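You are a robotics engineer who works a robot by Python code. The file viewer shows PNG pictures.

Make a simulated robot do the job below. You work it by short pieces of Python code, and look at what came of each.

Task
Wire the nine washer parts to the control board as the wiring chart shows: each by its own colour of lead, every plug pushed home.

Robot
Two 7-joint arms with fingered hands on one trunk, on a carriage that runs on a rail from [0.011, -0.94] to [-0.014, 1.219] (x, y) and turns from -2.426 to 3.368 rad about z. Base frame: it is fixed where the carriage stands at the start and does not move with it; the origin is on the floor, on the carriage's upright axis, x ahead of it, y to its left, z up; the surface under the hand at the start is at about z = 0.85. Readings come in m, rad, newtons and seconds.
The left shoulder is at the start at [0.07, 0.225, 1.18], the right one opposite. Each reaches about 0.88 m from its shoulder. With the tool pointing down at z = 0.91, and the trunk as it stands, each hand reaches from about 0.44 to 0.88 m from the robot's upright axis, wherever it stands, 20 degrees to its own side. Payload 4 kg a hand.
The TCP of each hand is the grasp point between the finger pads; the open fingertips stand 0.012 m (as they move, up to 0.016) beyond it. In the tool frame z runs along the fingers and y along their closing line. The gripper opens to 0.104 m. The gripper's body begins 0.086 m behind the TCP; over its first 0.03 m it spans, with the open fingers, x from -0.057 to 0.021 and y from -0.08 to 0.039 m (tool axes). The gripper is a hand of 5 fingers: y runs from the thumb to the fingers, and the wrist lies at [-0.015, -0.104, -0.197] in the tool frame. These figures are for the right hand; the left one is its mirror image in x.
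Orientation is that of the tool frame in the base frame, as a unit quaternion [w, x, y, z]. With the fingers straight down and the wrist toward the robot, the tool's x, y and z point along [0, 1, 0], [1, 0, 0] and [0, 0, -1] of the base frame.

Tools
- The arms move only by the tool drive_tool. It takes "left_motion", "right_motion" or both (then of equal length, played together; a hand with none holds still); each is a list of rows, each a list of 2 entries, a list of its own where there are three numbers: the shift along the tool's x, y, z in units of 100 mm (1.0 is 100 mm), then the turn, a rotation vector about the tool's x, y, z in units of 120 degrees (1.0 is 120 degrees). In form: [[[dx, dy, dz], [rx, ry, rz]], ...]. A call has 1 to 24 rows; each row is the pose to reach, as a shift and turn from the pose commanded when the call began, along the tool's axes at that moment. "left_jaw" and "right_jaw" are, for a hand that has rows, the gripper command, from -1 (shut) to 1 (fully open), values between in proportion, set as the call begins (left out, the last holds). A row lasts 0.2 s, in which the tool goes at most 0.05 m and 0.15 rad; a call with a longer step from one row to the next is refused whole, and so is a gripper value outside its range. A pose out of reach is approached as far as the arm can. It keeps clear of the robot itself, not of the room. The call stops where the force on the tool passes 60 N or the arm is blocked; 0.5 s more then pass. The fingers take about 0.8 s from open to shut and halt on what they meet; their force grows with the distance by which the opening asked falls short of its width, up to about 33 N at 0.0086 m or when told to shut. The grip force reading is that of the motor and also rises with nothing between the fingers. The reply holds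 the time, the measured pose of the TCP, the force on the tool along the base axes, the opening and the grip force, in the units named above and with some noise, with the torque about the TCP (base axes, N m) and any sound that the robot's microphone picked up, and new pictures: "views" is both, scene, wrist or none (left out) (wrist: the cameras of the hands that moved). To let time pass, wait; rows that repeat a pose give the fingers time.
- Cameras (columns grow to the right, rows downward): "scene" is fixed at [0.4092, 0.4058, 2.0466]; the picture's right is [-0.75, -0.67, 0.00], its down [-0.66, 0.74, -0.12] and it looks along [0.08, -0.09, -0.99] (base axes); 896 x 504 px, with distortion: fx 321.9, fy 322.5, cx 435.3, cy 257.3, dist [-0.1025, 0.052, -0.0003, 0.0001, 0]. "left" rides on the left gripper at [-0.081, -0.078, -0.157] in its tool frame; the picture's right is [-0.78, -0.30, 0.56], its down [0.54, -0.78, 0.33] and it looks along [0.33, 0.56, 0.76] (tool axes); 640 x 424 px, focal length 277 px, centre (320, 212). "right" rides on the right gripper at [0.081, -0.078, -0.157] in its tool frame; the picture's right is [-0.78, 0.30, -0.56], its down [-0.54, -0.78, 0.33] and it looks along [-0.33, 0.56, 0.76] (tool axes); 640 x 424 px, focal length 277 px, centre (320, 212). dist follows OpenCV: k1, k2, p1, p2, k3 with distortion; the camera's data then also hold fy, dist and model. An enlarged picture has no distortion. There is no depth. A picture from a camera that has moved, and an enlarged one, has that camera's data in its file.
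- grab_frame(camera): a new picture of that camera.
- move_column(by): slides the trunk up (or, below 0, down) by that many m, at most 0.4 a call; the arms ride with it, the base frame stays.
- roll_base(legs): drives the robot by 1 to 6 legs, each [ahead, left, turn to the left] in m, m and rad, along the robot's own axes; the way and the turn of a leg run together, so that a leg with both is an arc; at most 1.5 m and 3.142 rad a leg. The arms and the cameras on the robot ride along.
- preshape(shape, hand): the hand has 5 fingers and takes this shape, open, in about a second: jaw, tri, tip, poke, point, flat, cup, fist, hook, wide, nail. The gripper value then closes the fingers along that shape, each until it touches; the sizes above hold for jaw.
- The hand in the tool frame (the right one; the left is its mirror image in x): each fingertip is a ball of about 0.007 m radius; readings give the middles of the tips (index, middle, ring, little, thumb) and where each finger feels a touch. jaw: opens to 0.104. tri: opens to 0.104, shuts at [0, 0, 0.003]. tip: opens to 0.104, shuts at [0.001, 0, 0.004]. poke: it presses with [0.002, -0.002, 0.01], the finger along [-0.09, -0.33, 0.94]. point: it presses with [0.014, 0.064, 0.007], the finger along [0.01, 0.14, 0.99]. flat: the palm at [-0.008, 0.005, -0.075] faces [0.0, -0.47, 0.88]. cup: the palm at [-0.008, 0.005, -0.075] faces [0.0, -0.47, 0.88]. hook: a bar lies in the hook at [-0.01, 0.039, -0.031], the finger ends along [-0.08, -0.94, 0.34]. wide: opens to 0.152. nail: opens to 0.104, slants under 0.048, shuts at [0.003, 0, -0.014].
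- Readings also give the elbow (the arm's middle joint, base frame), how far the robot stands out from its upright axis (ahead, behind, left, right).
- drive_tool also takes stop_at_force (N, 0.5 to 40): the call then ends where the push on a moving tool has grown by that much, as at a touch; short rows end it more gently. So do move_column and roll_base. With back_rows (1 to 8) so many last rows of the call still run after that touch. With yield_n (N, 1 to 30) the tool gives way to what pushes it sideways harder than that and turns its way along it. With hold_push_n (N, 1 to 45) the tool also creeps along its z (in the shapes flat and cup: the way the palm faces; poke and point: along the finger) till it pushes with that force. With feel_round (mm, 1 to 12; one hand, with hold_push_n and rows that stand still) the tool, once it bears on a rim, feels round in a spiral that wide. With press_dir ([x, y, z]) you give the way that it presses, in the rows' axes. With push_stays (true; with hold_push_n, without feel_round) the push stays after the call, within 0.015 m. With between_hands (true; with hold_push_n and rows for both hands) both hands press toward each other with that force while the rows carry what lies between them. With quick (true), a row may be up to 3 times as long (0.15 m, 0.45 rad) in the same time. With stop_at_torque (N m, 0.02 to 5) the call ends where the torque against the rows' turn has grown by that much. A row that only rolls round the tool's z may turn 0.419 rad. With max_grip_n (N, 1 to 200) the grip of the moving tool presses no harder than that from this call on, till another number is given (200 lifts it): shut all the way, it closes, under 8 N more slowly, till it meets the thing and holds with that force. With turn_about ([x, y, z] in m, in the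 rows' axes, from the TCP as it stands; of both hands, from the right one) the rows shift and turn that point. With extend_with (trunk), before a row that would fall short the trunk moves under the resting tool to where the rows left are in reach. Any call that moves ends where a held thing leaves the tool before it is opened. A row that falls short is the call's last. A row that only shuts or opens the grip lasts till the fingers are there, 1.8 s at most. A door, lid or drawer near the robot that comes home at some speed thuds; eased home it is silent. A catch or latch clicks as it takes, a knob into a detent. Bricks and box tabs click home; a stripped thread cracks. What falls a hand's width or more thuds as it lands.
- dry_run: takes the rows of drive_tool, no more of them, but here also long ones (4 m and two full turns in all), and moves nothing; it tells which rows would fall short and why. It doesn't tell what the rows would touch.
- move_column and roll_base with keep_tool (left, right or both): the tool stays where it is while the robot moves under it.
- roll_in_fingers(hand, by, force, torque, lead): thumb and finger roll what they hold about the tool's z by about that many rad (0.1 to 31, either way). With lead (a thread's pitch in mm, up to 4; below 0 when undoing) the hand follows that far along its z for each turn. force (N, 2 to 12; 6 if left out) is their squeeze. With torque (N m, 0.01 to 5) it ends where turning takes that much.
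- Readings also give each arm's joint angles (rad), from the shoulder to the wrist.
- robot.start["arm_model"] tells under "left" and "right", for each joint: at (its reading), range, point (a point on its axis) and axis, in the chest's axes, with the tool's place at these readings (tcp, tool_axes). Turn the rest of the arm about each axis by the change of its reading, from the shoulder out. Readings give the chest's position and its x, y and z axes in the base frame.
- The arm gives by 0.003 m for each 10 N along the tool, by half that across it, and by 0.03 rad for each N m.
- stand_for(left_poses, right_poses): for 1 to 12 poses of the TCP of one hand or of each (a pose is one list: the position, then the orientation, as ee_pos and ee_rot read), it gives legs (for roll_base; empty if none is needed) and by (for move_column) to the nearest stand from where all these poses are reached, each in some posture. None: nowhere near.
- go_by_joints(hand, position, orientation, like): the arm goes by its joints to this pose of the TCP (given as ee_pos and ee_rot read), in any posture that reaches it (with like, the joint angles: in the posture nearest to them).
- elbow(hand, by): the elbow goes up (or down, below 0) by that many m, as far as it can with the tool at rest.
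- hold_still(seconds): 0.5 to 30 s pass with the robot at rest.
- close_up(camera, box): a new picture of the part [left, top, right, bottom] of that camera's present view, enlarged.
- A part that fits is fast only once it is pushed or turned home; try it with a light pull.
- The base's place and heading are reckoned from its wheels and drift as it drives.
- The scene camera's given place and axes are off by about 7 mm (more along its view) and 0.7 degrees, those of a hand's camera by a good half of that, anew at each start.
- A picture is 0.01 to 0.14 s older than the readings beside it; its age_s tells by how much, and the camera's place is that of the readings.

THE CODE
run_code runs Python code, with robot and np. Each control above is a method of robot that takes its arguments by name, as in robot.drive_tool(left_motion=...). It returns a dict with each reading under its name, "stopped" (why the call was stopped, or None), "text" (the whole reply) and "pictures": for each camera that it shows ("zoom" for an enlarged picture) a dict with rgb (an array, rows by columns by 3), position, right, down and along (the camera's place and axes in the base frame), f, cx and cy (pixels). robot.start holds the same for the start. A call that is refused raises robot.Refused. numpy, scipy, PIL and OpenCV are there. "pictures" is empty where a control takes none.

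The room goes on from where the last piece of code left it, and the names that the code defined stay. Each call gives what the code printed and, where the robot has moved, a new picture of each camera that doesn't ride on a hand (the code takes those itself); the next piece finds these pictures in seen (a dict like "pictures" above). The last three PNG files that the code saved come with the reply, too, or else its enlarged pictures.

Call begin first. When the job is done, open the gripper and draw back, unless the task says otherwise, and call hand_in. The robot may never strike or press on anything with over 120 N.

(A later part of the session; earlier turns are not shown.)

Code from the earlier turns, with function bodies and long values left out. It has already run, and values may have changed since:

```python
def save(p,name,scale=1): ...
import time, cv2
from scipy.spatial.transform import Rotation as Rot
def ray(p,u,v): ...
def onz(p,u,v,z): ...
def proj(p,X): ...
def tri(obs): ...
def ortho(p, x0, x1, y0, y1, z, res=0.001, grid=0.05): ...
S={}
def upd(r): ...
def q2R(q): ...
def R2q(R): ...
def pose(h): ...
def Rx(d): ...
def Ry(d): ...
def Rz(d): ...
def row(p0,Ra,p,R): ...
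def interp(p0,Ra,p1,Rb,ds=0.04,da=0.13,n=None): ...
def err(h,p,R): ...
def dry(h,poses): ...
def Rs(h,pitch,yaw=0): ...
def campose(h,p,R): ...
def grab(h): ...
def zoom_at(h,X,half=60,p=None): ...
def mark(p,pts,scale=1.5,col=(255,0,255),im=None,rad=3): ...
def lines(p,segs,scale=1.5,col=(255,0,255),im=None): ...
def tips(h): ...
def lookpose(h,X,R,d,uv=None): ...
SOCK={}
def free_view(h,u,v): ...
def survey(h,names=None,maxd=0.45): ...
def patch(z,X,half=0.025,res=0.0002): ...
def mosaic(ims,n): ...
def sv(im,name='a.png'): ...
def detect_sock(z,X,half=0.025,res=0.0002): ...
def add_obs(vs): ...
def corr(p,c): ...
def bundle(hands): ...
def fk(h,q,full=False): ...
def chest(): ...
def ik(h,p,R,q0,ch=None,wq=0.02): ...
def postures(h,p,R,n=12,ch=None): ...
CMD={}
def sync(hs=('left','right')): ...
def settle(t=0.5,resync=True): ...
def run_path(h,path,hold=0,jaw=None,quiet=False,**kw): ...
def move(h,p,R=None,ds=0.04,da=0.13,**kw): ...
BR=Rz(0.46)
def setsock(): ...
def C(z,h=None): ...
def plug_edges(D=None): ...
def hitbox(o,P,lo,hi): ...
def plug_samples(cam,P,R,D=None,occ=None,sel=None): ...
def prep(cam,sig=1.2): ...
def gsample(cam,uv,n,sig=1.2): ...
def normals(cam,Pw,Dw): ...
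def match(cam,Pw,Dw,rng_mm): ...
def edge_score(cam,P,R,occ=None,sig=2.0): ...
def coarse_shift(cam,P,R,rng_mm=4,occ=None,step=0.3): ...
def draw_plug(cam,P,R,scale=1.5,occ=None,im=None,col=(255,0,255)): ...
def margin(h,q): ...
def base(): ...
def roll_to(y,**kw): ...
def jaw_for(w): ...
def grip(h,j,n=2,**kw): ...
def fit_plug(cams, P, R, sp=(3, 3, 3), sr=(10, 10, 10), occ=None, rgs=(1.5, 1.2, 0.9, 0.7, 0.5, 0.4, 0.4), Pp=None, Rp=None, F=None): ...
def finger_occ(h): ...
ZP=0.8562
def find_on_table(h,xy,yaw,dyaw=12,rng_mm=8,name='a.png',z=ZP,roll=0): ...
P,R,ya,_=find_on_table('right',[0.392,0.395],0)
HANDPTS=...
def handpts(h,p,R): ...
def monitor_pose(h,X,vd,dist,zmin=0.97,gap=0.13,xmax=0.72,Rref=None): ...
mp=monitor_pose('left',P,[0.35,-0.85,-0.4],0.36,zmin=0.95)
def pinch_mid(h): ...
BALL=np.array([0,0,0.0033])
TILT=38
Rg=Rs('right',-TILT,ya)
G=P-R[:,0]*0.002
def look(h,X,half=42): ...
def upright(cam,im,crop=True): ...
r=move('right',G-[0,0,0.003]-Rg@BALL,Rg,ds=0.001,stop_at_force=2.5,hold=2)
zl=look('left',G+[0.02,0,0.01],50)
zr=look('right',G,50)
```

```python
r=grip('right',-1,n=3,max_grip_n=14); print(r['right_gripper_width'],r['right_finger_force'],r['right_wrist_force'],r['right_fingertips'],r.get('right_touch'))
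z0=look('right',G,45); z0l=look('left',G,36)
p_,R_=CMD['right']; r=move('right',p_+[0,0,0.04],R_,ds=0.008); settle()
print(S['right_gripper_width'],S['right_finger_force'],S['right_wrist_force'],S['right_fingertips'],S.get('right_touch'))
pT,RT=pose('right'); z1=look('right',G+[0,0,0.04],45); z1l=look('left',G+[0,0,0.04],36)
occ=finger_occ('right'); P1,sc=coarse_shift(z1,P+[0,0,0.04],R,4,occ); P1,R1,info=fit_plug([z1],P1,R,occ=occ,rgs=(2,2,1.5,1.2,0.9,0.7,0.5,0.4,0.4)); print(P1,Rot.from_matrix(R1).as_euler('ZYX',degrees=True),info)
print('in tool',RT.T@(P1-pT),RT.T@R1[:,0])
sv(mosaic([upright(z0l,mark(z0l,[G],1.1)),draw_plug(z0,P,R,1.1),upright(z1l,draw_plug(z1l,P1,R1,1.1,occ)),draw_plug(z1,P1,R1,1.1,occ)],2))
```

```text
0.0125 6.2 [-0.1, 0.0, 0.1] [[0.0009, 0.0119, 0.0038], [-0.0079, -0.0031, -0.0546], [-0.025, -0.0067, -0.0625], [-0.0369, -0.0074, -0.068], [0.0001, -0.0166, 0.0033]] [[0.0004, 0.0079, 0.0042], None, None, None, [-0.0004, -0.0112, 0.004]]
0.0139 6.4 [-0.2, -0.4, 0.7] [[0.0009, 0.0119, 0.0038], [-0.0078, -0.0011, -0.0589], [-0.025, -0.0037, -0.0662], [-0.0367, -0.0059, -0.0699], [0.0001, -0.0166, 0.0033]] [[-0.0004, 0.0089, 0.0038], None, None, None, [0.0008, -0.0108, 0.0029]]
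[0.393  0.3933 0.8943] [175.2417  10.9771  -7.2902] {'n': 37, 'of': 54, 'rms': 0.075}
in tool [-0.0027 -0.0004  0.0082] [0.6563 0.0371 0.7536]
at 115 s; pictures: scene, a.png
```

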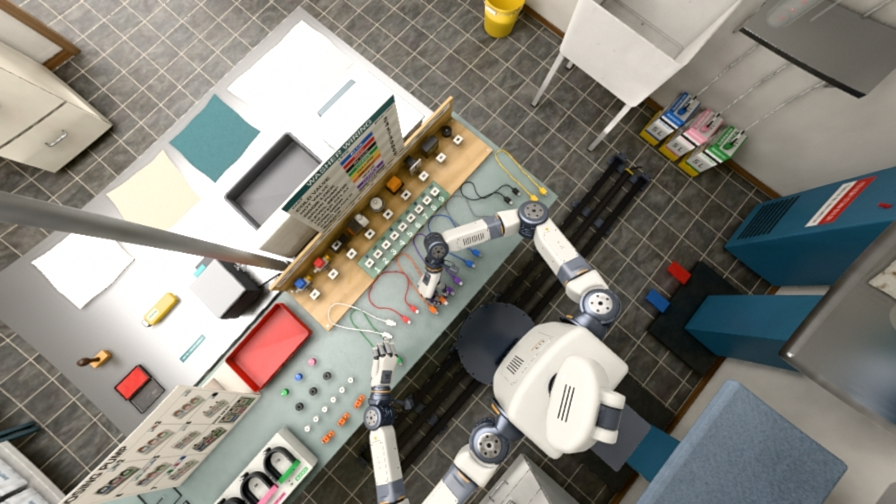

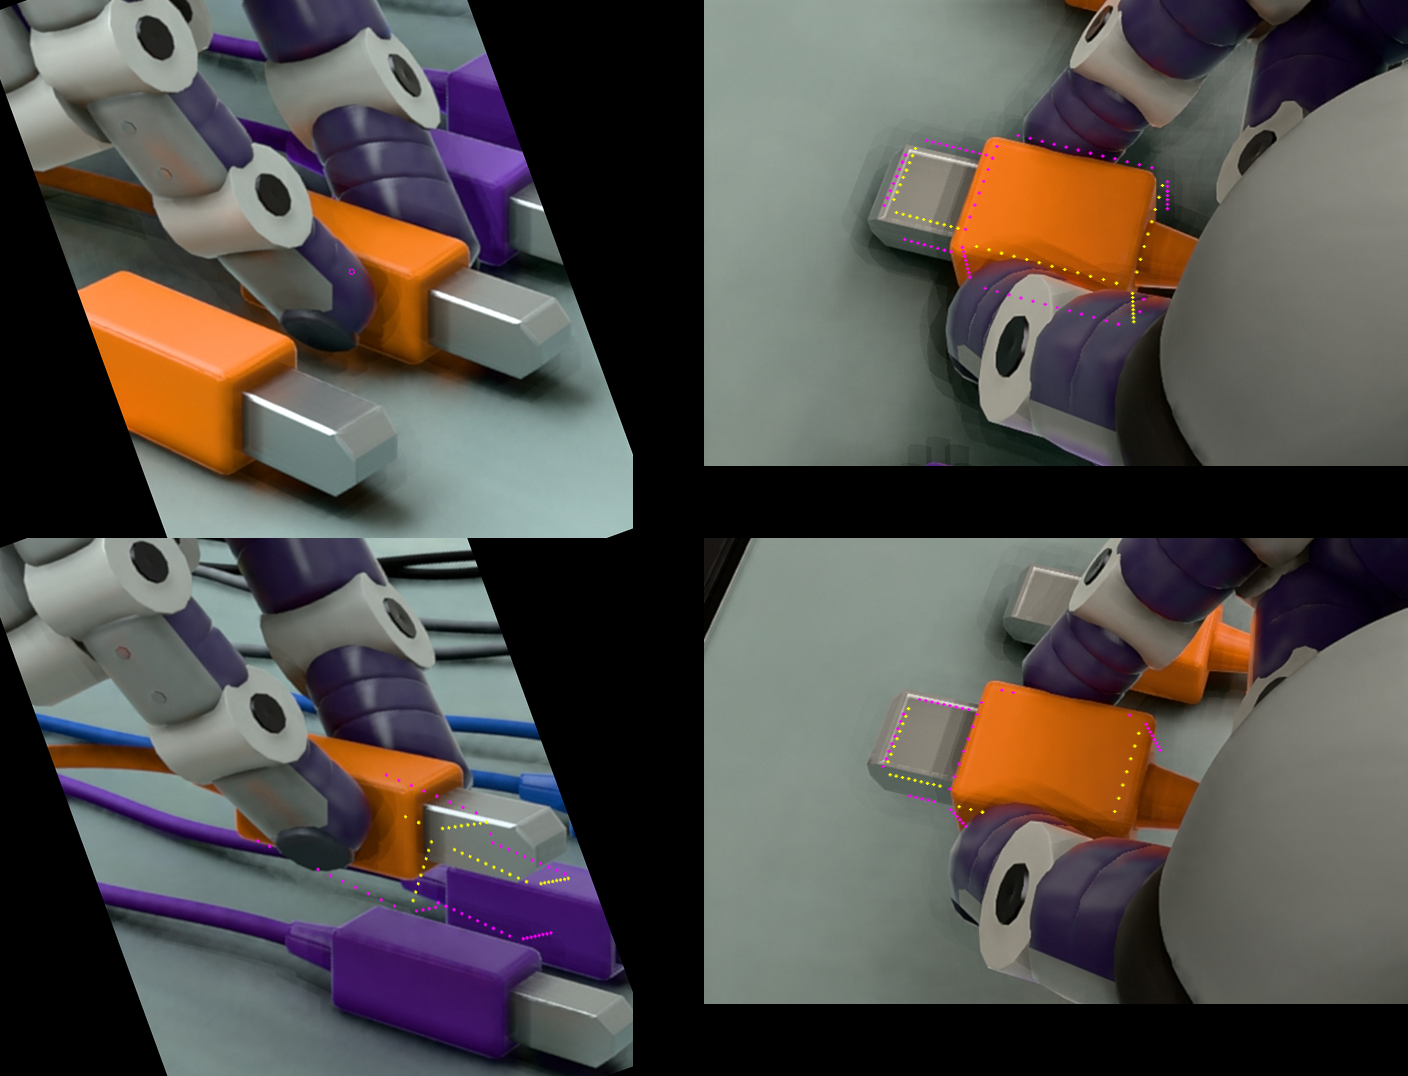

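```python
def occ_for(cam,h):
    p,R=pose(h); T=np.array(S[h+'_fingertips']); o=[]
    side=(cam['position']-p)@R[:,1]
    t,d=(T[0],np.array([0,0.55,-0.83])) if side>0 else (T[4],np.array([0,-0.35,-0.93]))
    for s,r in [(0,0.0085),(0.007,0.009),(0.014,0.0105),(0.022,0.011),(0.03,0.012)]: o.append((p+R@(t+d*s),r))
    o.append((p+R@[0.005,-0.035,-0.07],0.022))
    return o
def fit_plug(cams,P,R,sp=(3,3,3),sr=(10,10,10),occ=None,rgs=(1.5,1.2,0.9,0.7,0.5,0.4,0.4),Pp=None,Rp=None,F=None,cs=None):
    # cams carry 'occ'; cs: per-camera sigma (mm) of a sideways shift; cams are shifted in place
    Pp=P.copy() if Pp is None else Pp; Rp=R.copy() if Rp is None else Rp; F=Rp if F is None else F
    cs=cs or [0.01]*len(cams); N=6+2*len(cams)
    for c in cams: c.setdefault('pos0',np.array(c['position']))
    for rg in rgs:
        J=[];b=[];Wt=[];Jp=np.zeros((N,N));bp=np.zeros(N)
        for ci,c in enumerate(cams):
            Pw,Dw,w,sel,_=plug_samples(c,P,R,occ=c.get('occ',occ)); t,n,q,ppm=match(c,Pw,Dw,rg); uv=proj(c,Pw)
            Jc=np.zeros((len(Pw),N))
            for k in range(3):
                e=np.eye(3)[k]; Jc[:,k]=((proj(c,Pw+e*1e-4)-uv)*n).sum(1)/ppm*10
                Jc[:,3+k]=((proj(c,Pw+np.cross(e,Pw-P)*np.radians(0.1))-uv)*n).sum(1)/ppm*10
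            for k,ax in enumerate(['right','down']):
                Jc[:,6+2*ci+k]=-Jc[:,:3]@c[ax]; Jp[6+2*ci+k,6+2*ci+k]=1/cs[ci]; bp[6+2*ci+k]=(c['pos0']-c['position'])@c[ax]*1000/cs[ci]
            J.append(Jc);b.append(((t-uv)*n).sum(1)/ppm);Wt.append(w*q)
        J=np.vstack(J);b=np.concatenate(b);Wt=np.concatenate(Wt)
        Jp[:3,:3]=F.T/np.array(sp)[:,None];Jp[3:6,3:6]=F.T/np.array(sr)[:,None]
        bp[:6]=Jp[:6,:6]@np.concatenate([(Pp-P)*1000,np.degrees(Rot.from_matrix(Rp@R.T).as_rotvec())]); x=np.zeros(N)
        for it in range(6):
            res=J@x-b; ww=Wt/np.sqrt(1+(res/max(0.12,rg*0.3))**2)/0.3
            x=np.linalg.lstsq(np.vstack([J*ww[:,None],Jp]),np.concatenate([b*ww,bp]),rcond=None)[0]
        P=P+x[:3]/1000; R=Rot.from_rotvec(np.radians(x[3:6])).as_matrix()@R
        for ci,c in enumerate(cams): c['position']=c['position']+(x[6+2*ci]*c['right']+x[7+2*ci]*c['down'])/1000
    res=J@x-b; good=(np.abs(res)<0.2)&(Wt>0.1)
    return P,R,dict(n=int(good.sum()),of=int((Wt>0).sum()),rms=round(float(np.sqrt((res[good]**2).mean())),3) if good.any() else 9,sc=round(float((Wt*np.exp(-(res/0.2)**2)).sum()),1))
def multi_fit(c,P,R,rng_mm=3,dang=((0,0,0),(0,6,0),(0,-6,0),(0,0,5),(0,0,-5),(0,12,0),(0,-12,0)),sp=(3,2,3),sr=(4,10,6)):
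    best=None
    for da in dang:
        Ri=R@Rot.from_rotvec(np.radians(da)).as_matrix(); Pi,sc=coarse_shift(c,P,Ri,rng_mm,c.get('occ'))
        Pi,Ri,info=fit_plug([c],Pi,Ri,sp=sp,sr=sr,Pp=P,Rp=R,rgs=(1.0,0.8,0.6,0.5,0.4))
        if best is None or info['sc']>best[2]['sc']: best=(Pi,Ri,info)
    return best
def eul(R): return Rot.from_matrix(R).as_euler('ZYX',degrees=True).round(1)
z1['occ']=occ_for(z1,'right'); z1l['occ']=occ_for(z1l,'right')
P1,R1,info=multi_fit(z1,P+[0,0,0.04],R); print(P1,eul(R1),info)
Pl,sc=coarse_shift(z1l,P1,R1,5,z1l['occ']); z1l['pos0']=z1l['position'].copy(); z1l['position']=z1l['position']-(Pl-P1)
P2,R2,info=fit_plug([z1,z1l],P1,R1,cs=[0.01,2],rgs=(1,0.8,0.6,0.5,0.4)); print(P2,eul(R2),info,z1l['position']-z1l['pos0'])
HOLD=(RT.T@(P2-pT),RT.T@R2); print('in tool',HOLD)
r=grip('right',-1,n=3,max_grip_n=25); settle(); print(r['right_gripper_width'],r['right_finger_force'],r['right_fingertips'],r.get('right_touch'))
z2=look('right',P2,45); z2['occ']=occ_for(z2,'right'); P3,R3,info=multi_fit(z2,P2,R2); print(P3,eul(R3),info)
sv(mosaic([upright(z1l,draw_plug(z1l,P2,R2,1.1,z1l['occ'])),draw_plug(z1,P2,R2,1.1,z1['occ']),draw_plug(z2,P3,R3,1.1,z2['occ'])],2))
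```

```text
[0.3928 0.3935 0.8951] [-179.1   -0.     0.4] {'n': 81, 'of': 89, 'rms': 0.08, 'sc': 54.1}
[0.393  0.3931 0.896 ] [-179.1   -0.4    1.6] {'n': 154, 'of': 178, 'rms': 0.091, 'sc': 96.5} [-0.0016 -0.0023 -0.0024]
in tool (array([-0.0017, -0.0007,  0.0068]), array([[ 0.7917, -0.0303,  0.6102],
       [-0.0605, -0.9978,  0.0289],
       [ 0.6079, -0.0598, -0.7918]]))
0.0126 11.2 [[0.0009, 0.0119, 0.0038], [-0.0078, -0.0011, -0.0589], [-0.025, -0.0037, -0.0662], [-0.0367, -0.0059, -0.0699], [0.0009, -0.0147, 0.0026]] [[0.0007, 0.0081, 0.0043], None, None, None, [0.0011, -0.0101, 0.0037]]
[0.3921 0.3939 0.8946] [178.5  -0.2   0.9] {'n': 76, 'of': 86, 'rms': 0.085, 'sc': 52.1}
at 116 s; pictures: scene, a.png
```

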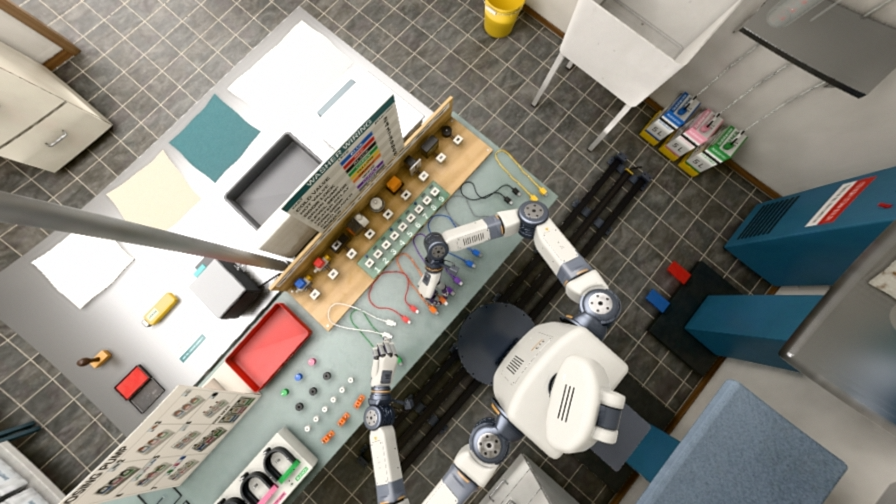

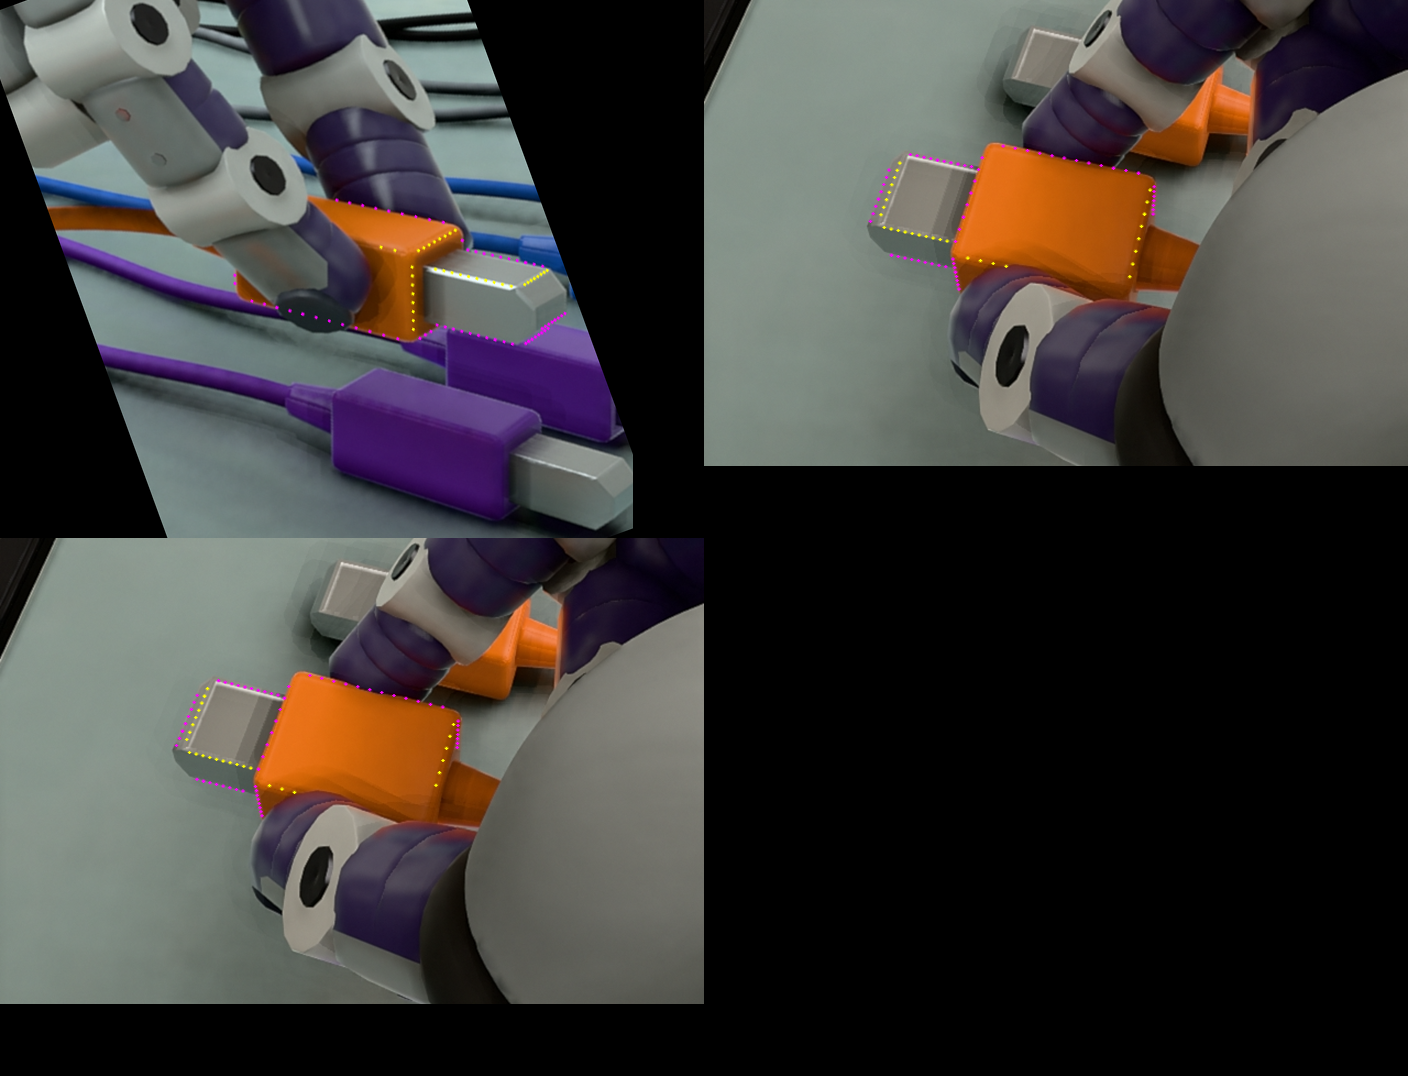

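```python
DIM=np.array([0.0237,0.0177,0.0134,0.0135,0.0117,0.0083,0.0024,0.0024,0.0005])
pT,RT=pose('right'); HOLD=(RT.T@(P3-pT),RT.T@R3)
def Rins(): return BR@np.array([[0,0,1],[0,-1,0],[-1,0,0.]])@np.diag([1,1,-1])*1.0
RI=Ry(-90)@Rz(180); print(RI)
def tool_for(Pp,Rp,hold=None):
    t,Rh=hold or HOLD; R=Rp@Rh.T; return Pp-R@t,R
def plug_now(h='right'):
    p,R=pose(h); return p+R@HOLD[0],R@HOLD[1]
def over(n,gap): return SOCK[n]+[0,0,gap+DIM[0]/2+DIM[3]]
move('left',CMD['left'][0]+[0.03,0.0,0.1],CMD['left'][1])
move('right',CMD['right'][0]+[0.03,-0.01,0.09],CMD['right'][1],ds=0.03)
p,R=tool_for(np.array([0.62,0.24,1.0]),BR@RI); move('right',p,R,ds=0.025,da=0.1)
p,R=tool_for(over('heater',0.05),BR@RI); move('right',p,R,ds=0.02)
mp=monitor_pose('left',SOCK['heater'],[0.35,-0.83,-0.43],0.37,zmin=0.98)
if mp: move('left',*mp)
settle(); print(S['right_wrist_force'],S['right_gripper_width'],S['right_elbow'])
gl=C(grab('left'),'left'); gr=C(grab('right'),'right')
sv(upright(gl,mark(gl,list(SOCK.values()),1.8)),'l.png'); sv(mark(gr,list(SOCK.values()),1.5),'r.png')
```

```text
[[-0. -0. -1.]
 [ 0. -1.  0.]
 [-1. -0.  0.]]
no monitor pose 0
[-0.3, 0.5, 0.1] 0.0125 [0.3261, -0.0683, 1.0884]
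at 125 s; pictures: scene, l.png, r.png
```

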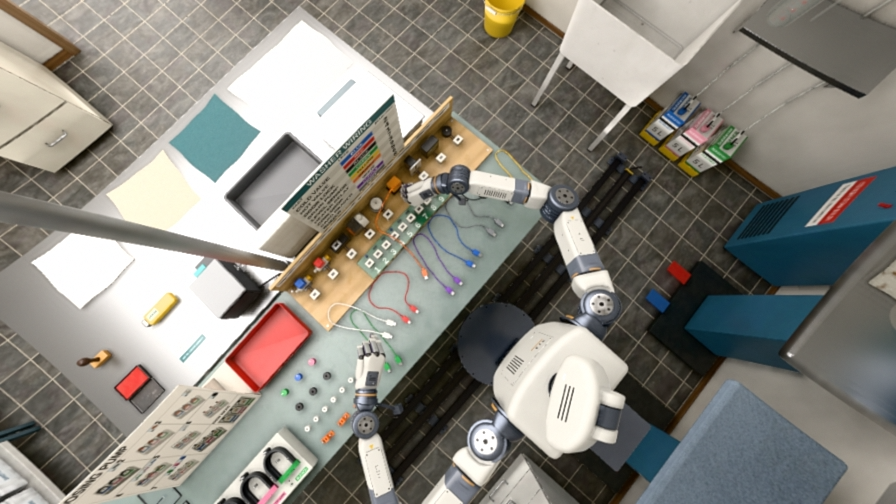

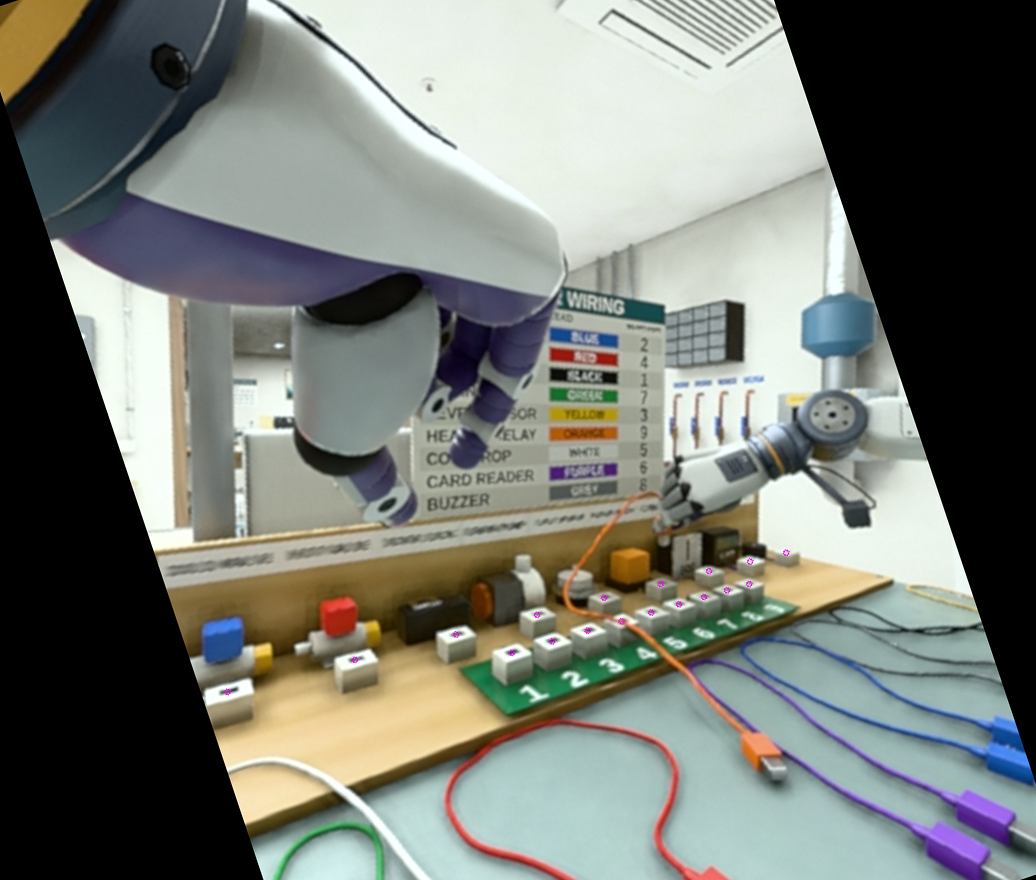

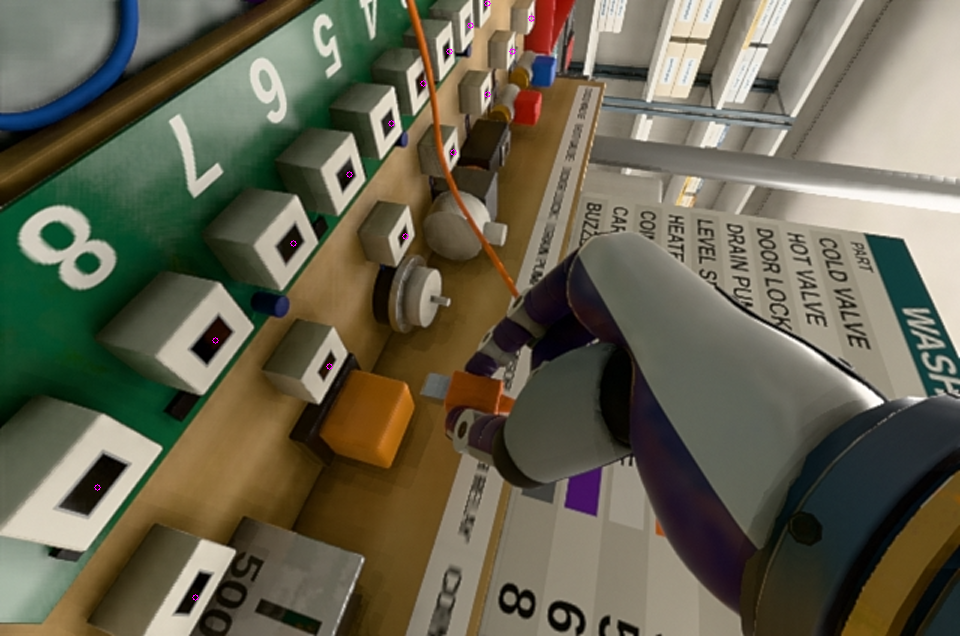

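```python
mp=monitor_pose('left',SOCK['heater'],[0.5,-0.75,-0.43],0.38,zmin=0.98,xmax=0.75)
if mp: move('left',*mp)
settle()
def sock_samples(n):
    pts=[];dirs=[];w=[];kind=[]
    top=(0.0235,0.028) if n[0]=='p' else (0.0255,0.032)
    for (a,b),ww,ns,kd in [((0.0092,0.0129),1.0,10,0),((0.0104,0.0141),0.6,10,1),(top,0.5,12,2)]:
        s=(np.arange(ns)+0.5)/ns*1.8-0.9
        for sg in(-1,1):
            pts+=[[sg*a/2,t*b/2,0] for t in s]+[[t*a/2,sg*b/2,0] for t in s]; dirs+=[[0,1,0]]*ns+[[1,0,0]]*ns; w+=[ww]*2*ns; kind+=[kd]*2*ns
    return SOCK[n]+np.array(pts)@BR.T,np.array(dirs,float)@BR.T,np.array(w),np.array(kind)
def align_sock(c,n,rng_mm=5,plug=None):
    Pw,Dw,w,kind=sock_samples(n); w=w.copy()
    if plug is not None:
        P,R=plug; o=R.T@(c['position']-P); pts=(Pw-P)@R; hs=DIM[:3]/2+0.001
        w[hitbox(o,pts,-hs,hs)|hitbox(o,pts,np.array([0,-0.0068,-0.005]),np.array([0.0262,0.0068,0.005]))]=0
    X=SOCK[n]; ppm=c['f']/((X-c['position'])@c['along'])/1000; uv,nn=normals(c,Pw,Dw); sh=np.zeros(2)
    for rg,st,sig in [(rng_mm,0.2,2.0),(0.3,0.03,1.2)]:
        s=np.arange(-rg,rg+0.001,st)*ppm; G=np.stack(np.meshgrid(s,s),-1).reshape(-1,2)+sh
        sc=(np.minimum(gsample(c,uv[:,None]+G[None],nn,sig),0.15)**0.7*w[:,None]).sum(0)/w.sum(); i=sc.argmax(); sh=G[i]
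    d=(sh[0]*c['right']+sh[1]*c['down'])/ppm/1000
    c['position']=c['position']-d; c['pos0']=c['position'].copy()
    if c.get('occ'): c['occ']=[(o_-d,r_) for o_,r_ in c['occ']]
    return d,sc[i]
def draw_sock(c,n,im,scale):
    Pw,_,w,kind=sock_samples(n)
    for (u,v) in proj(c,Pw[kind!=1])*scale-0.5: cv2.circle(im,(int(round(u*4)),int(round(v*4))),4,(0,255,255),-1,cv2.LINE_AA,2)
    return im
n='heater'
cl=look('left',SOCK[n],36); cr=look('right',SOCK[n],45)
print(align_sock(cl,n),align_sock(cr,n))
Pn,Rn=plug_now(); zl=look('left',Pn,36); zr=look('right',Pn,45); zl['occ']=occ_for(zl,'right'); zr['occ']=occ_for(zr,'right')
P1,R1,info=multi_fit(zr,Pn,Rn); print(P1-Pn,np.degrees(Rot.from_matrix(R1@Rn.T).as_rotvec()),info)
sv(mosaic([upright(cl,draw_sock(cl,n,mark(cl,[SOCK[n]],1.2),1.2)),upright(cr,draw_sock(cr,n,mark(cr,[SOCK[n]],1.2),1.2)),upright(zl,draw_plug(zl,P1,R1,1.2,zl['occ'])),upright(zr,draw_plug(zr,P1,R1,1.2,zr['occ']))],2))
```

```text
monitor (0, -30, 40) [0.7322 0.3771 1.0256] [ 1.4   0.54 -1.5   1.25 -0.64  0.35  1.42]
(array([0.0001, 0.0001, 0.0002]), np.float64(0.21378905932152062)) (array([-0.0003,  0.0001, -0.0009]), np.float64(0.20891249495937333))
[-0.0015 -0.0005 -0.0001] [ 0.8861  0.2366 -0.7878] {'n': 72, 'of': 88, 'rms': 0.081, 'sc': 56.6}
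at 128 s; pictures: scene, a.png
```

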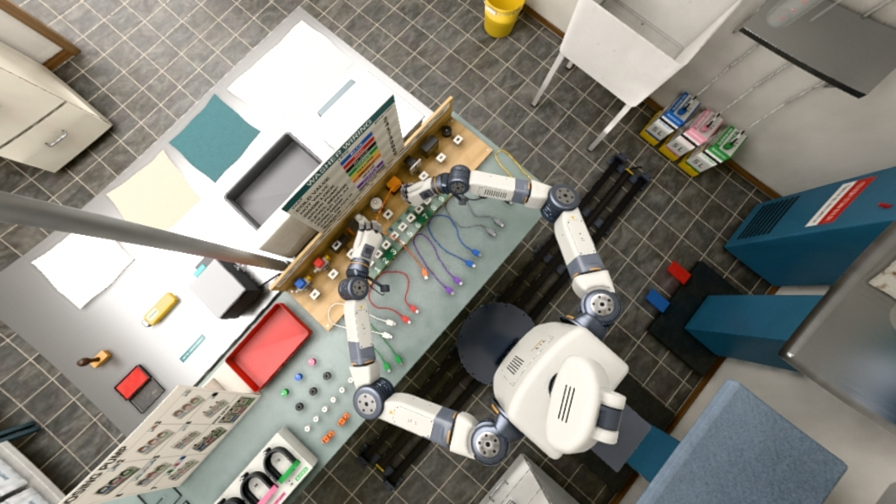

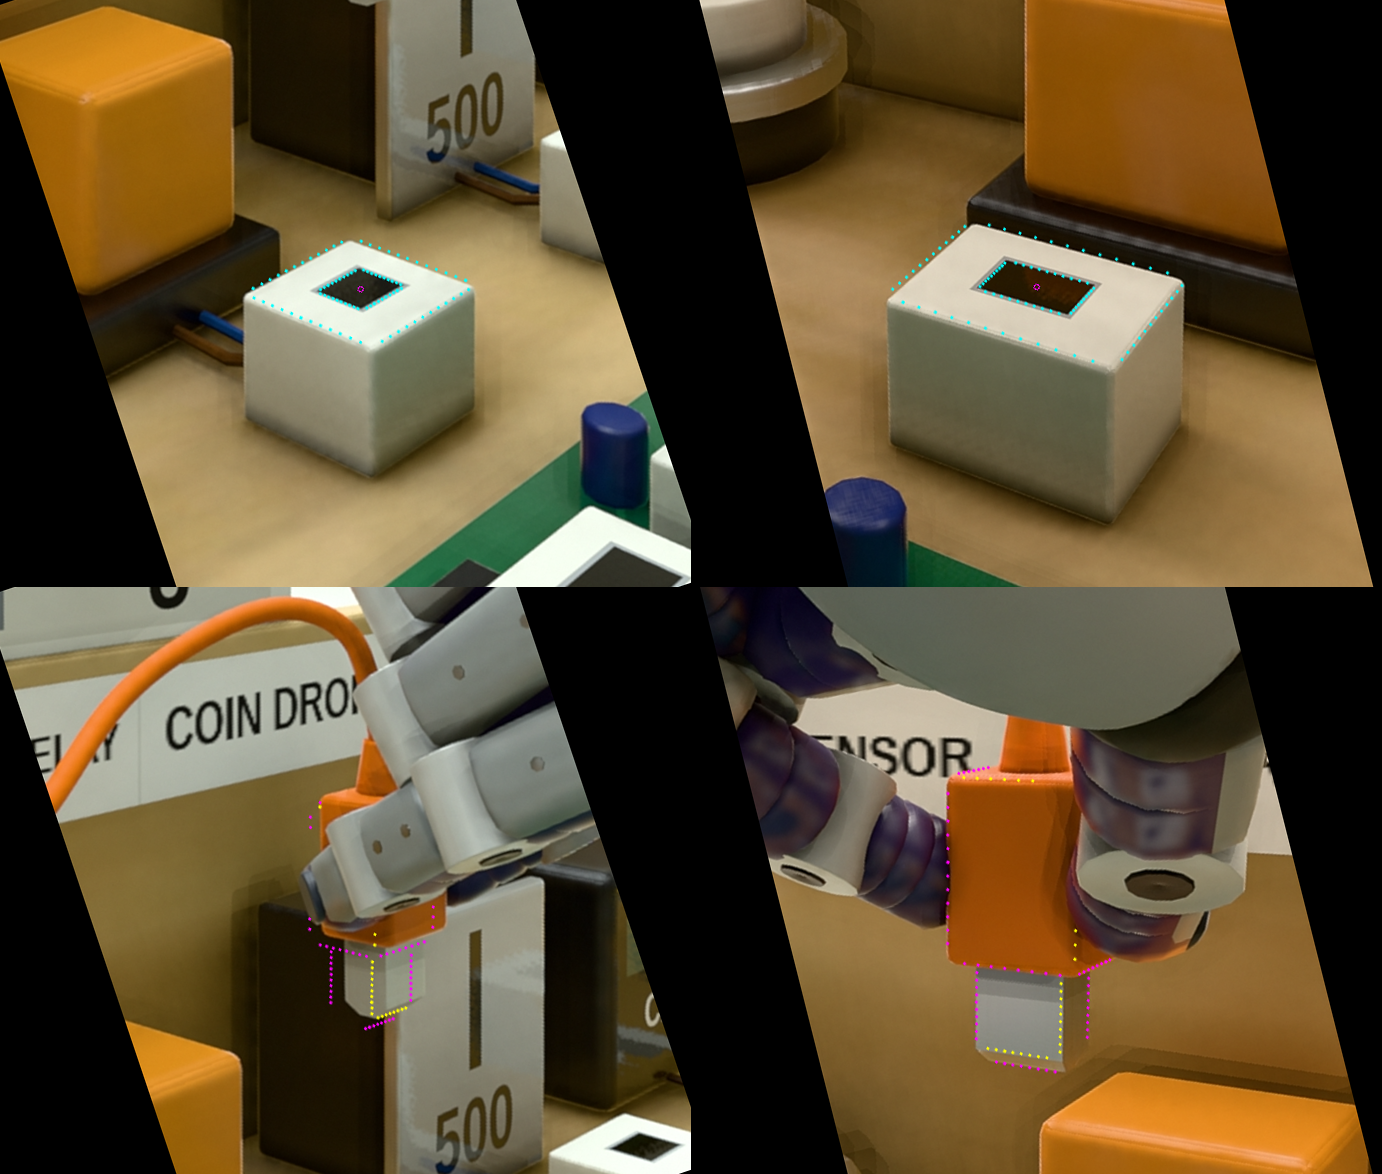

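```python
def tip_of(P,R): return P+R[:,0]*(DIM[0]/2+DIM[3])
def measure(n,h='right',o='left',show='a.png',useo=True,srng=4,quick=False):
    global HOLD
    Pn,Rn=plug_now(h); mid=(Pn+SOCK[n])/2+[0,0,0.002]; span=np.linalg.norm(Pn-SOCK[n])+0.035
    cs=[]
    for hh in ([h,o] if useo else [h]):
        cp=campose(hh,*pose(hh)); dep=(mid-cp['position'])@cp['along']
        c=look(hh,mid,max(36,span/2/dep*277*0.95)); c['occ']=occ_for(c,h); cs.append(c)
    ds=[align_sock(c,n,srng,(Pn,Rn)) for c in cs]
    zr=cs[0]; P0=Pn-ds[0][0]
    P,R,info=multi_fit(zr,P0,Rn,rng_mm=2.5,**(dict(dang=((0,0,0),)) if quick else {}))
    if useo:
        zl=cs[1]; v=P-zr['position']; v/=np.linalg.norm(v); best=None
        for t in np.arange(-5,5.1,0.5):
            Pt=P+v*t/1000; Pc,sc=coarse_shift(zl,Pt,R,0.6,zl['occ'],0.3); sc*=np.exp(-0.5*(t/12)**2)
            if best is None or sc>best[0]: best=(sc,Pt,t)
        P,R,info=fit_plug(cs,best[1],R,cs=[0.05,0.3],rgs=(1,0.8,0.6,0.5,0.4,0.4)); info['t']=best[2]
    e=BR.T@(tip_of(P,R)-SOCK[n])*1000; Rt=BR@RI
    if Rt[:,1]@R[:,1]<0: Rt=Rt@Rx(180)
    ea=np.degrees(Rot.from_matrix(R@Rt.T).as_rotvec())
    print(n,'tip off mm',e.round(2),'ang',ea.round(1),info,'sock',[((d*1000).round(1).tolist(),round(float(s),2)) for d,s in ds])
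    ims=[upright(c,draw_sock(c,n,draw_plug(c,P,R,1.2,c['occ']),1.2)) for c in cs]
    if show: sv(mosaic(ims,2),show)
    pT,RT=pose(h); HOLD=(RT.T@(P+ds[0][0]-pT),RT.T@R)
    return dict(P=P,R=R,e=e,ea=ea,ims=ims,info=info,ds=ds,cs=cs)
def correct(m,gap,h='right',rot=True,gain=1.0,ds=0.004,**kw):
    tip=tip_of(*plug_now(h)); pm,Rm=pose(h); pc,Rc=CMD[h]
    dR=Rot.from_rotvec(-np.radians(m['ea'])).as_matrix() if rot else np.eye(3)
    d=BR@np.array([-m['e'][0]*gain,-m['e'][1]*gain,gap*1000-m['e'][2]])/1000
    return move(h,pc+d+(dR-np.eye(3))@(pm-tip),dR@Rc,ds=ds,da=0.05,**kw)
pT,RT=pose('right'); HOLD=(RT.T@(P1-pT),RT.T@R1)
p,R=tool_for(over(n,0.012),BR@RI); r=move('right',p,R,ds=0.01,stop_at_force=4); settle(resync=False)
m=measure(n); print(err('right',*CMD['right']))
```

```text
heater tip off mm [-0.85 -2.38 12.73] ang [-1.3  1.1  0.6] {'n': 133, 'of': 149, 'rms': 0.099, 'sc': 91.2, 't': np.float64(-2.0)} sock [([0.1, -0.4, -1.1], 0.2), ([0.1, 0.2, 0.2], 0.2)]
(array([ 0.5144, -1.3447, -0.6907]), array([ 0.1493,  0.012 , -0.0325]))
at 131 s; pictures: scene, a.png
```

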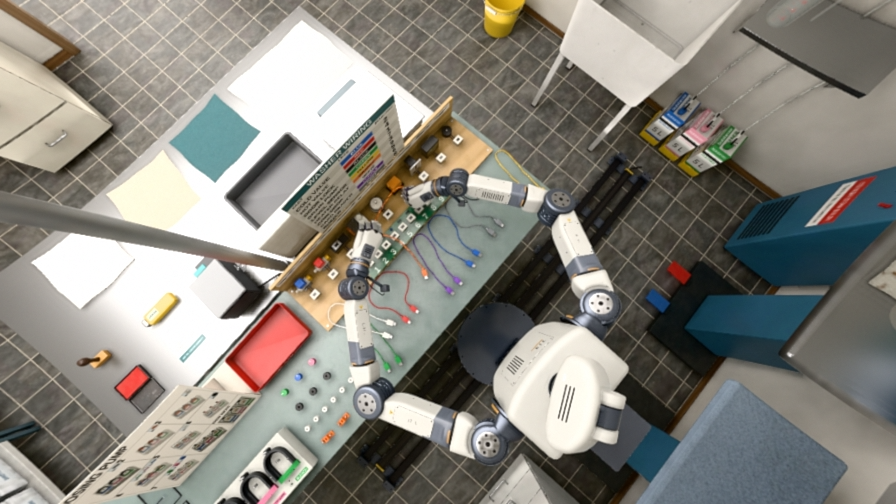

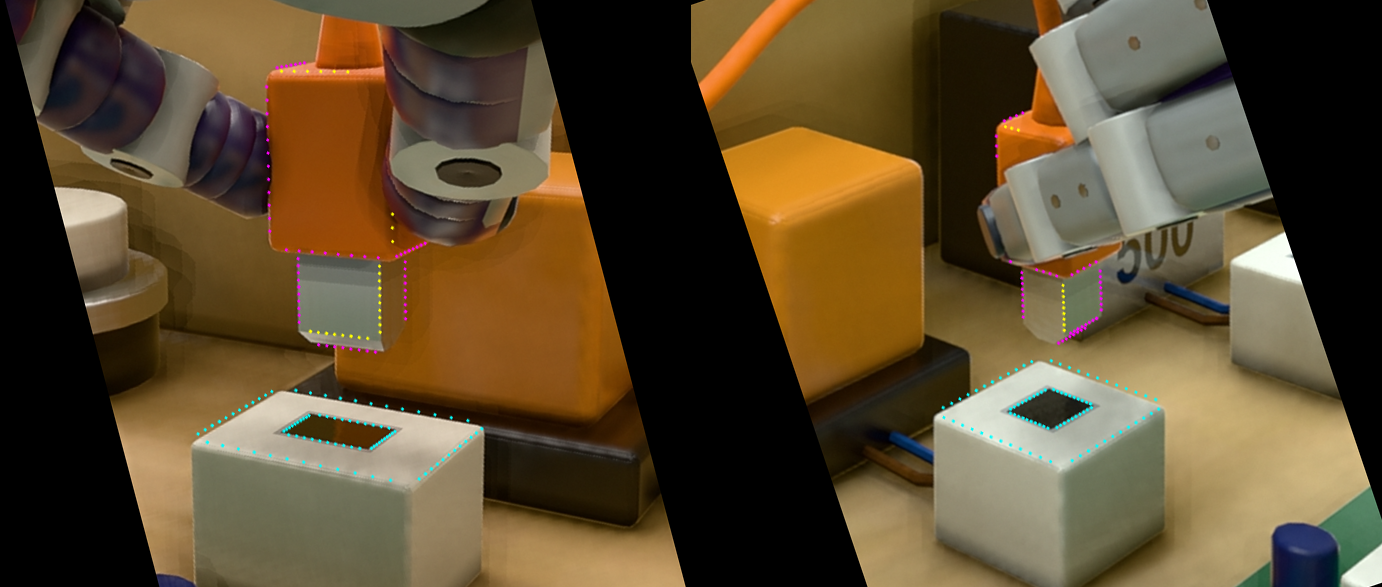

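```python
correct(m,0.005); settle(resync=False); m=measure(n,quick=True)
correct(m,0.002,rot=False); settle(resync=False); m=measure(n,quick=True)
print(err('right',*CMD['right']))
```

```text
heater tip off mm [-0.75  0.09  5.31] ang [-0.1  0.2  0.6] {'n': 133, 'of': 148, 'rms': 0.092, 'sc': 91.9, 't': np.float64(3.0)} sock [([-0.4, -0.2, -2.5], 0.19), ([0.1, 0.1, 0.4], 0.17)]
heater tip off mm [-0.7   0.42  2.06] ang [0.1 0.4 1.3] {'n': 125, 'of': 144, 'rms': 0.07, 'sc': 95.8, 't': np.float64(-3.0)} sock [([-0.5, 0.8, 0.6], 0.14), ([0.7, 0.8, 0.3], 0.15)]
(array([0.6878, 1.8437, 1.4165]), array([-0.2383,  0.1384,  0.0508]))
at 133 s; pictures: scene, a.png
```

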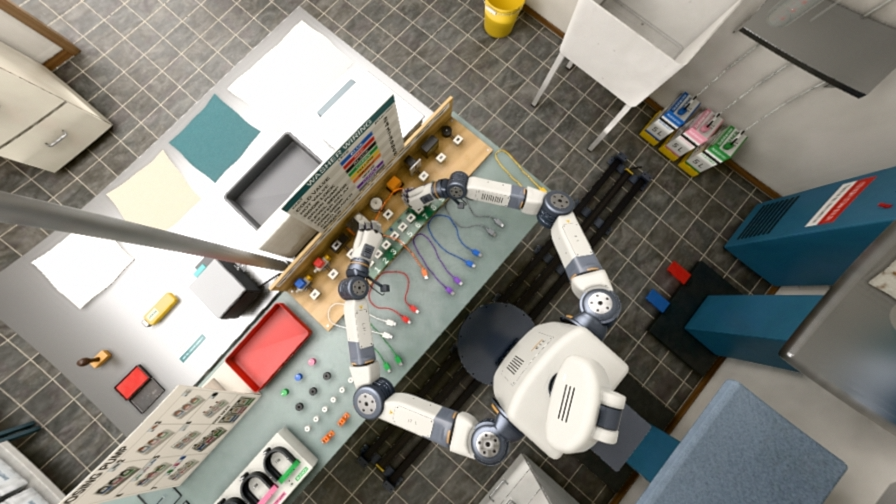

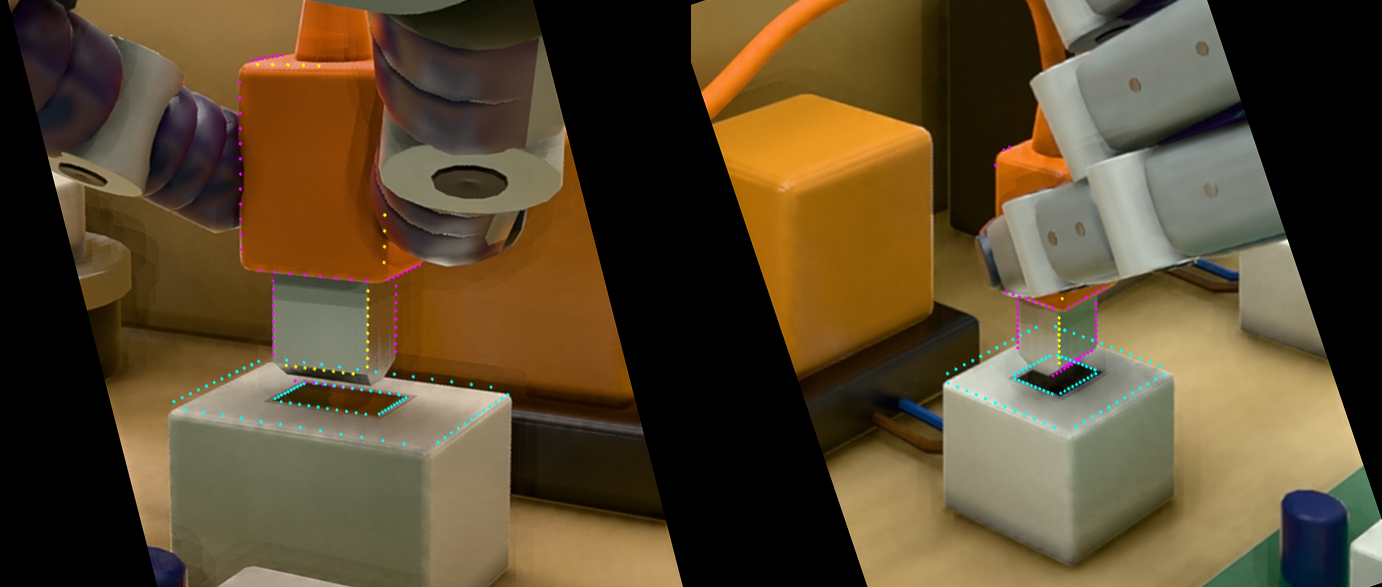

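```python
def st(r,h='right'): print('pos',r[h+'_ee_pos'],'F',r[h+'_wrist_force'],r.get(h+'_mean force'),'M',r[h+'_moment'],'w',r[h+'_gripper_width'],r[h+'_finger_force'],[l for l in r['text'].split('\n') if 'sound' in l or 'hear' in l or 'click' in l])
correct(m,0.001,rot=False); z_start=pose('right')[0][2]
pc,Rc=CMD['right']; r=move('right',pc-[0,0,0.016],Rc,ds=0.001,stop_at_force=5,hold=2); st(r); print('sank',z_start-pose('right')[0][2])
print(r['text'])
def peek(n,half=40,name='a.png'):
    X=SOCK[n]+[0,0,0.01]; a=look('right',X,half+8); b=look('left',X,36)
    sv(mosaic([upright(c,mark(c,[SOCK[n]],1.2)) for c in (a,b)],2),name); return a,b
peek(n);
```

```text
STOPPED stopped in row 16 (right hand): the force on the tool changed by as much as was asked; the commanded pose now lies on the row's line, as far along as the tool got
pos [0.7536, 0.1948, 0.904] F [-0.7, 1.0, 2.2] None M [-0.03, 0.01, -0.01] w 0.0105 24.7 []
sank 0.009699999999999931
time_s: 137.6
left_ee_pos: [0.7275, 0.3761, 1.0252]
left_ee_rot: [0.243, 0.907, 0.087, 0.333]
left_wrist_force: [-0.5, 0.4, 0.6]
left_moment: [0.02, 0.02, 0.02]
left_gripper_width: 0.0186
left_finger_force: 0.0
left_shape: tip
left_fingertips: [[0.0009, 0.0174, 0.0037], [0.0094, -0.0041, -0.0477], [0.0249, -0.0071, -0.0546], [0.0363, -0.0087, -0.0623], [-0.0004, -0.0179, 0.0032]]
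left_joint angles: [1.23, 0.517, -1.227, 1.274, -1.089, 0.443, 1.689]
left_elbow: [0.3541, 0.7372, 1.0927]
right_ee_pos: [0.7536, 0.1948, 0.904]
right_ee_rot: [0.45, -0.009, 0.893, 0.016]
right_wrist_force: [-0.7, 1.0, 2.2]
right_moment: [-0.03, 0.01, -0.01]
right_gripper_width: 0.0105
right_finger_force: 24.7
right_shape: tip
right_fingertips: [[0.0009, 0.0119, 0.0038], [-0.0078, -0.0011, -0.0589], [-0.025, -0.0037, -0.0662], [-0.0367, -0.0059, -0.0699], [0.0009, -0.0135, 0.0025]]
right_touch: [[0.0005, 0.0098, 0.0041], -, -, -, [0.0008, -0.0097, 0.0028]]
right_joint angles: [1.049, 0.634, -1.138, 1.204, 1.703, -0.511, -1.77]
right_elbow: [0.3205, -0.0541, 1.0568]
right joints allow a turn about the tool's z of: [0.524, -3.491]
trunk travel left (down, up): [-0.685, 0.255]
robot x, y, heading: [-0.0021, 0.3547, 0.004]
stands out: [0.773, 0.228, 1.084, 1.518]
chest position: [-0.0049, 0.3555, 1.1906]
chest axes: [[1.0, 0.0057, 0.0004], [-0.0057, 1.0, 0.0], [-0.0004, 0.0, 1.0]]
stopped in row 16 (right hand): the force on the tool changed by as much as was asked; the commanded pose now lies on the row's line, as far along as the tool got
at 138 s; pictures: scene, a.png
```

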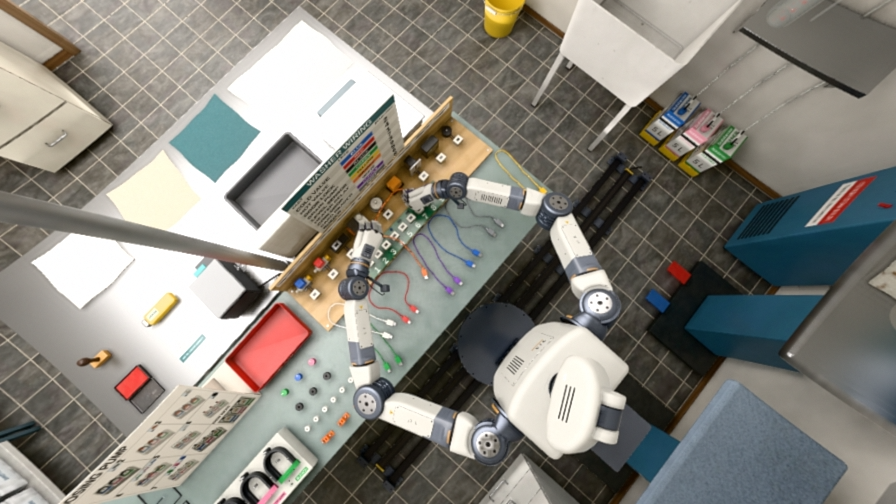

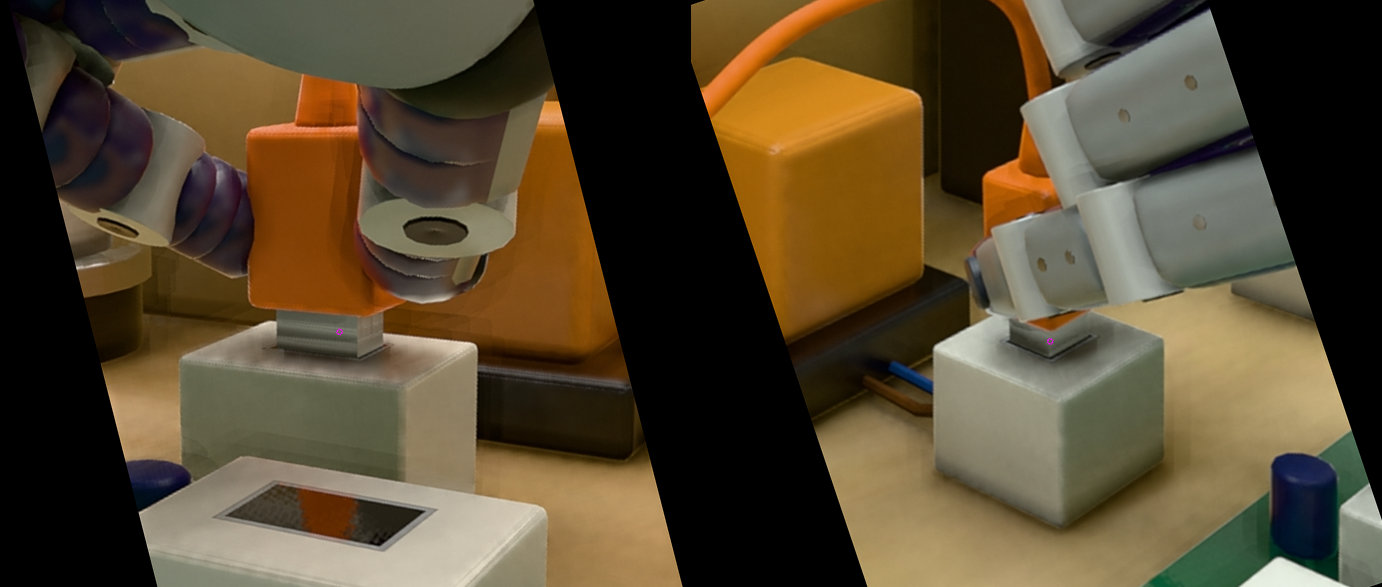

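```python
z1_=pose('right')[0][2]; pc,Rc=CMD['right']; r=move('right',pc-[0,0,0.013],Rc,ds=0.001,stop_at_force=20,hold=2); st(r); print('sank',z1_-pose('right')[0][2])
print([l for l in r['text'].split('\n') if not l.startswith('left')])
peek(n);
```

```text
pos [0.7533, 0.1945, 0.8954] F [1.4, -0.4, 10.8] [-0.15, -0.78, 11.41] M [0.02, -0.03, 0.02] w 0.0105 24.6 ['heard: snap']
sank 0.008600000000000052
['time_s: 141.3', 'right_ee_pos: [0.7533, 0.1945, 0.8954]', 'right_ee_rot: [0.455, -0.006, 0.891, 0.018]', 'right_wrist_force: [1.4, -0.4, 10.8]', 'right_mean force: [-0.15, -0.78, 11.41]', 'right_moment: [0.02, -0.03, 0.02]', 'right_gripper_width: 0.0105', 'right_finger_force: 24.6', 'right_shape: tip', 'right_fingertips: [[0.0009, 0.0119, 0.0038], [-0.0078, -0.0011, -0.0589], [-0.025, -0.0037, -0.0662], [-0.0367, -0.0059, -0.0699], [0.0002, -0.014, 0.0018]]', 'right_touch: [[-0.0002, 0.0086, 0.0037], -, -, -, [-0.0006, -0.0085, 0.003]]', 'right_joint angles: [1.026, 0.628, -1.124, 1.196, 1.71, -0.497, -1.798]', 'right_elbow: [0.3164, -0.0512, 1.0505]', "right joints allow a turn about the tool's z of: [5.061, -3.491]", 'trunk travel left (down, up): [-0.685, 0.255]', 'robot x, y, heading: [-0.0021, 0.3548, 0.004]', 'stands out: [0.772, 0.228, 1.084, 1.518]', 'chest position: [-0.0056, 0.3577, 1.1905]', 'chest axes: [[1.0, 0.0058, 0.0016], [-0.0058, 1.0, -0.0002], [-0.0016, 0.0002, 1.0]]', 'heard: snap']
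at 141 s; pictures: scene, a.png
```

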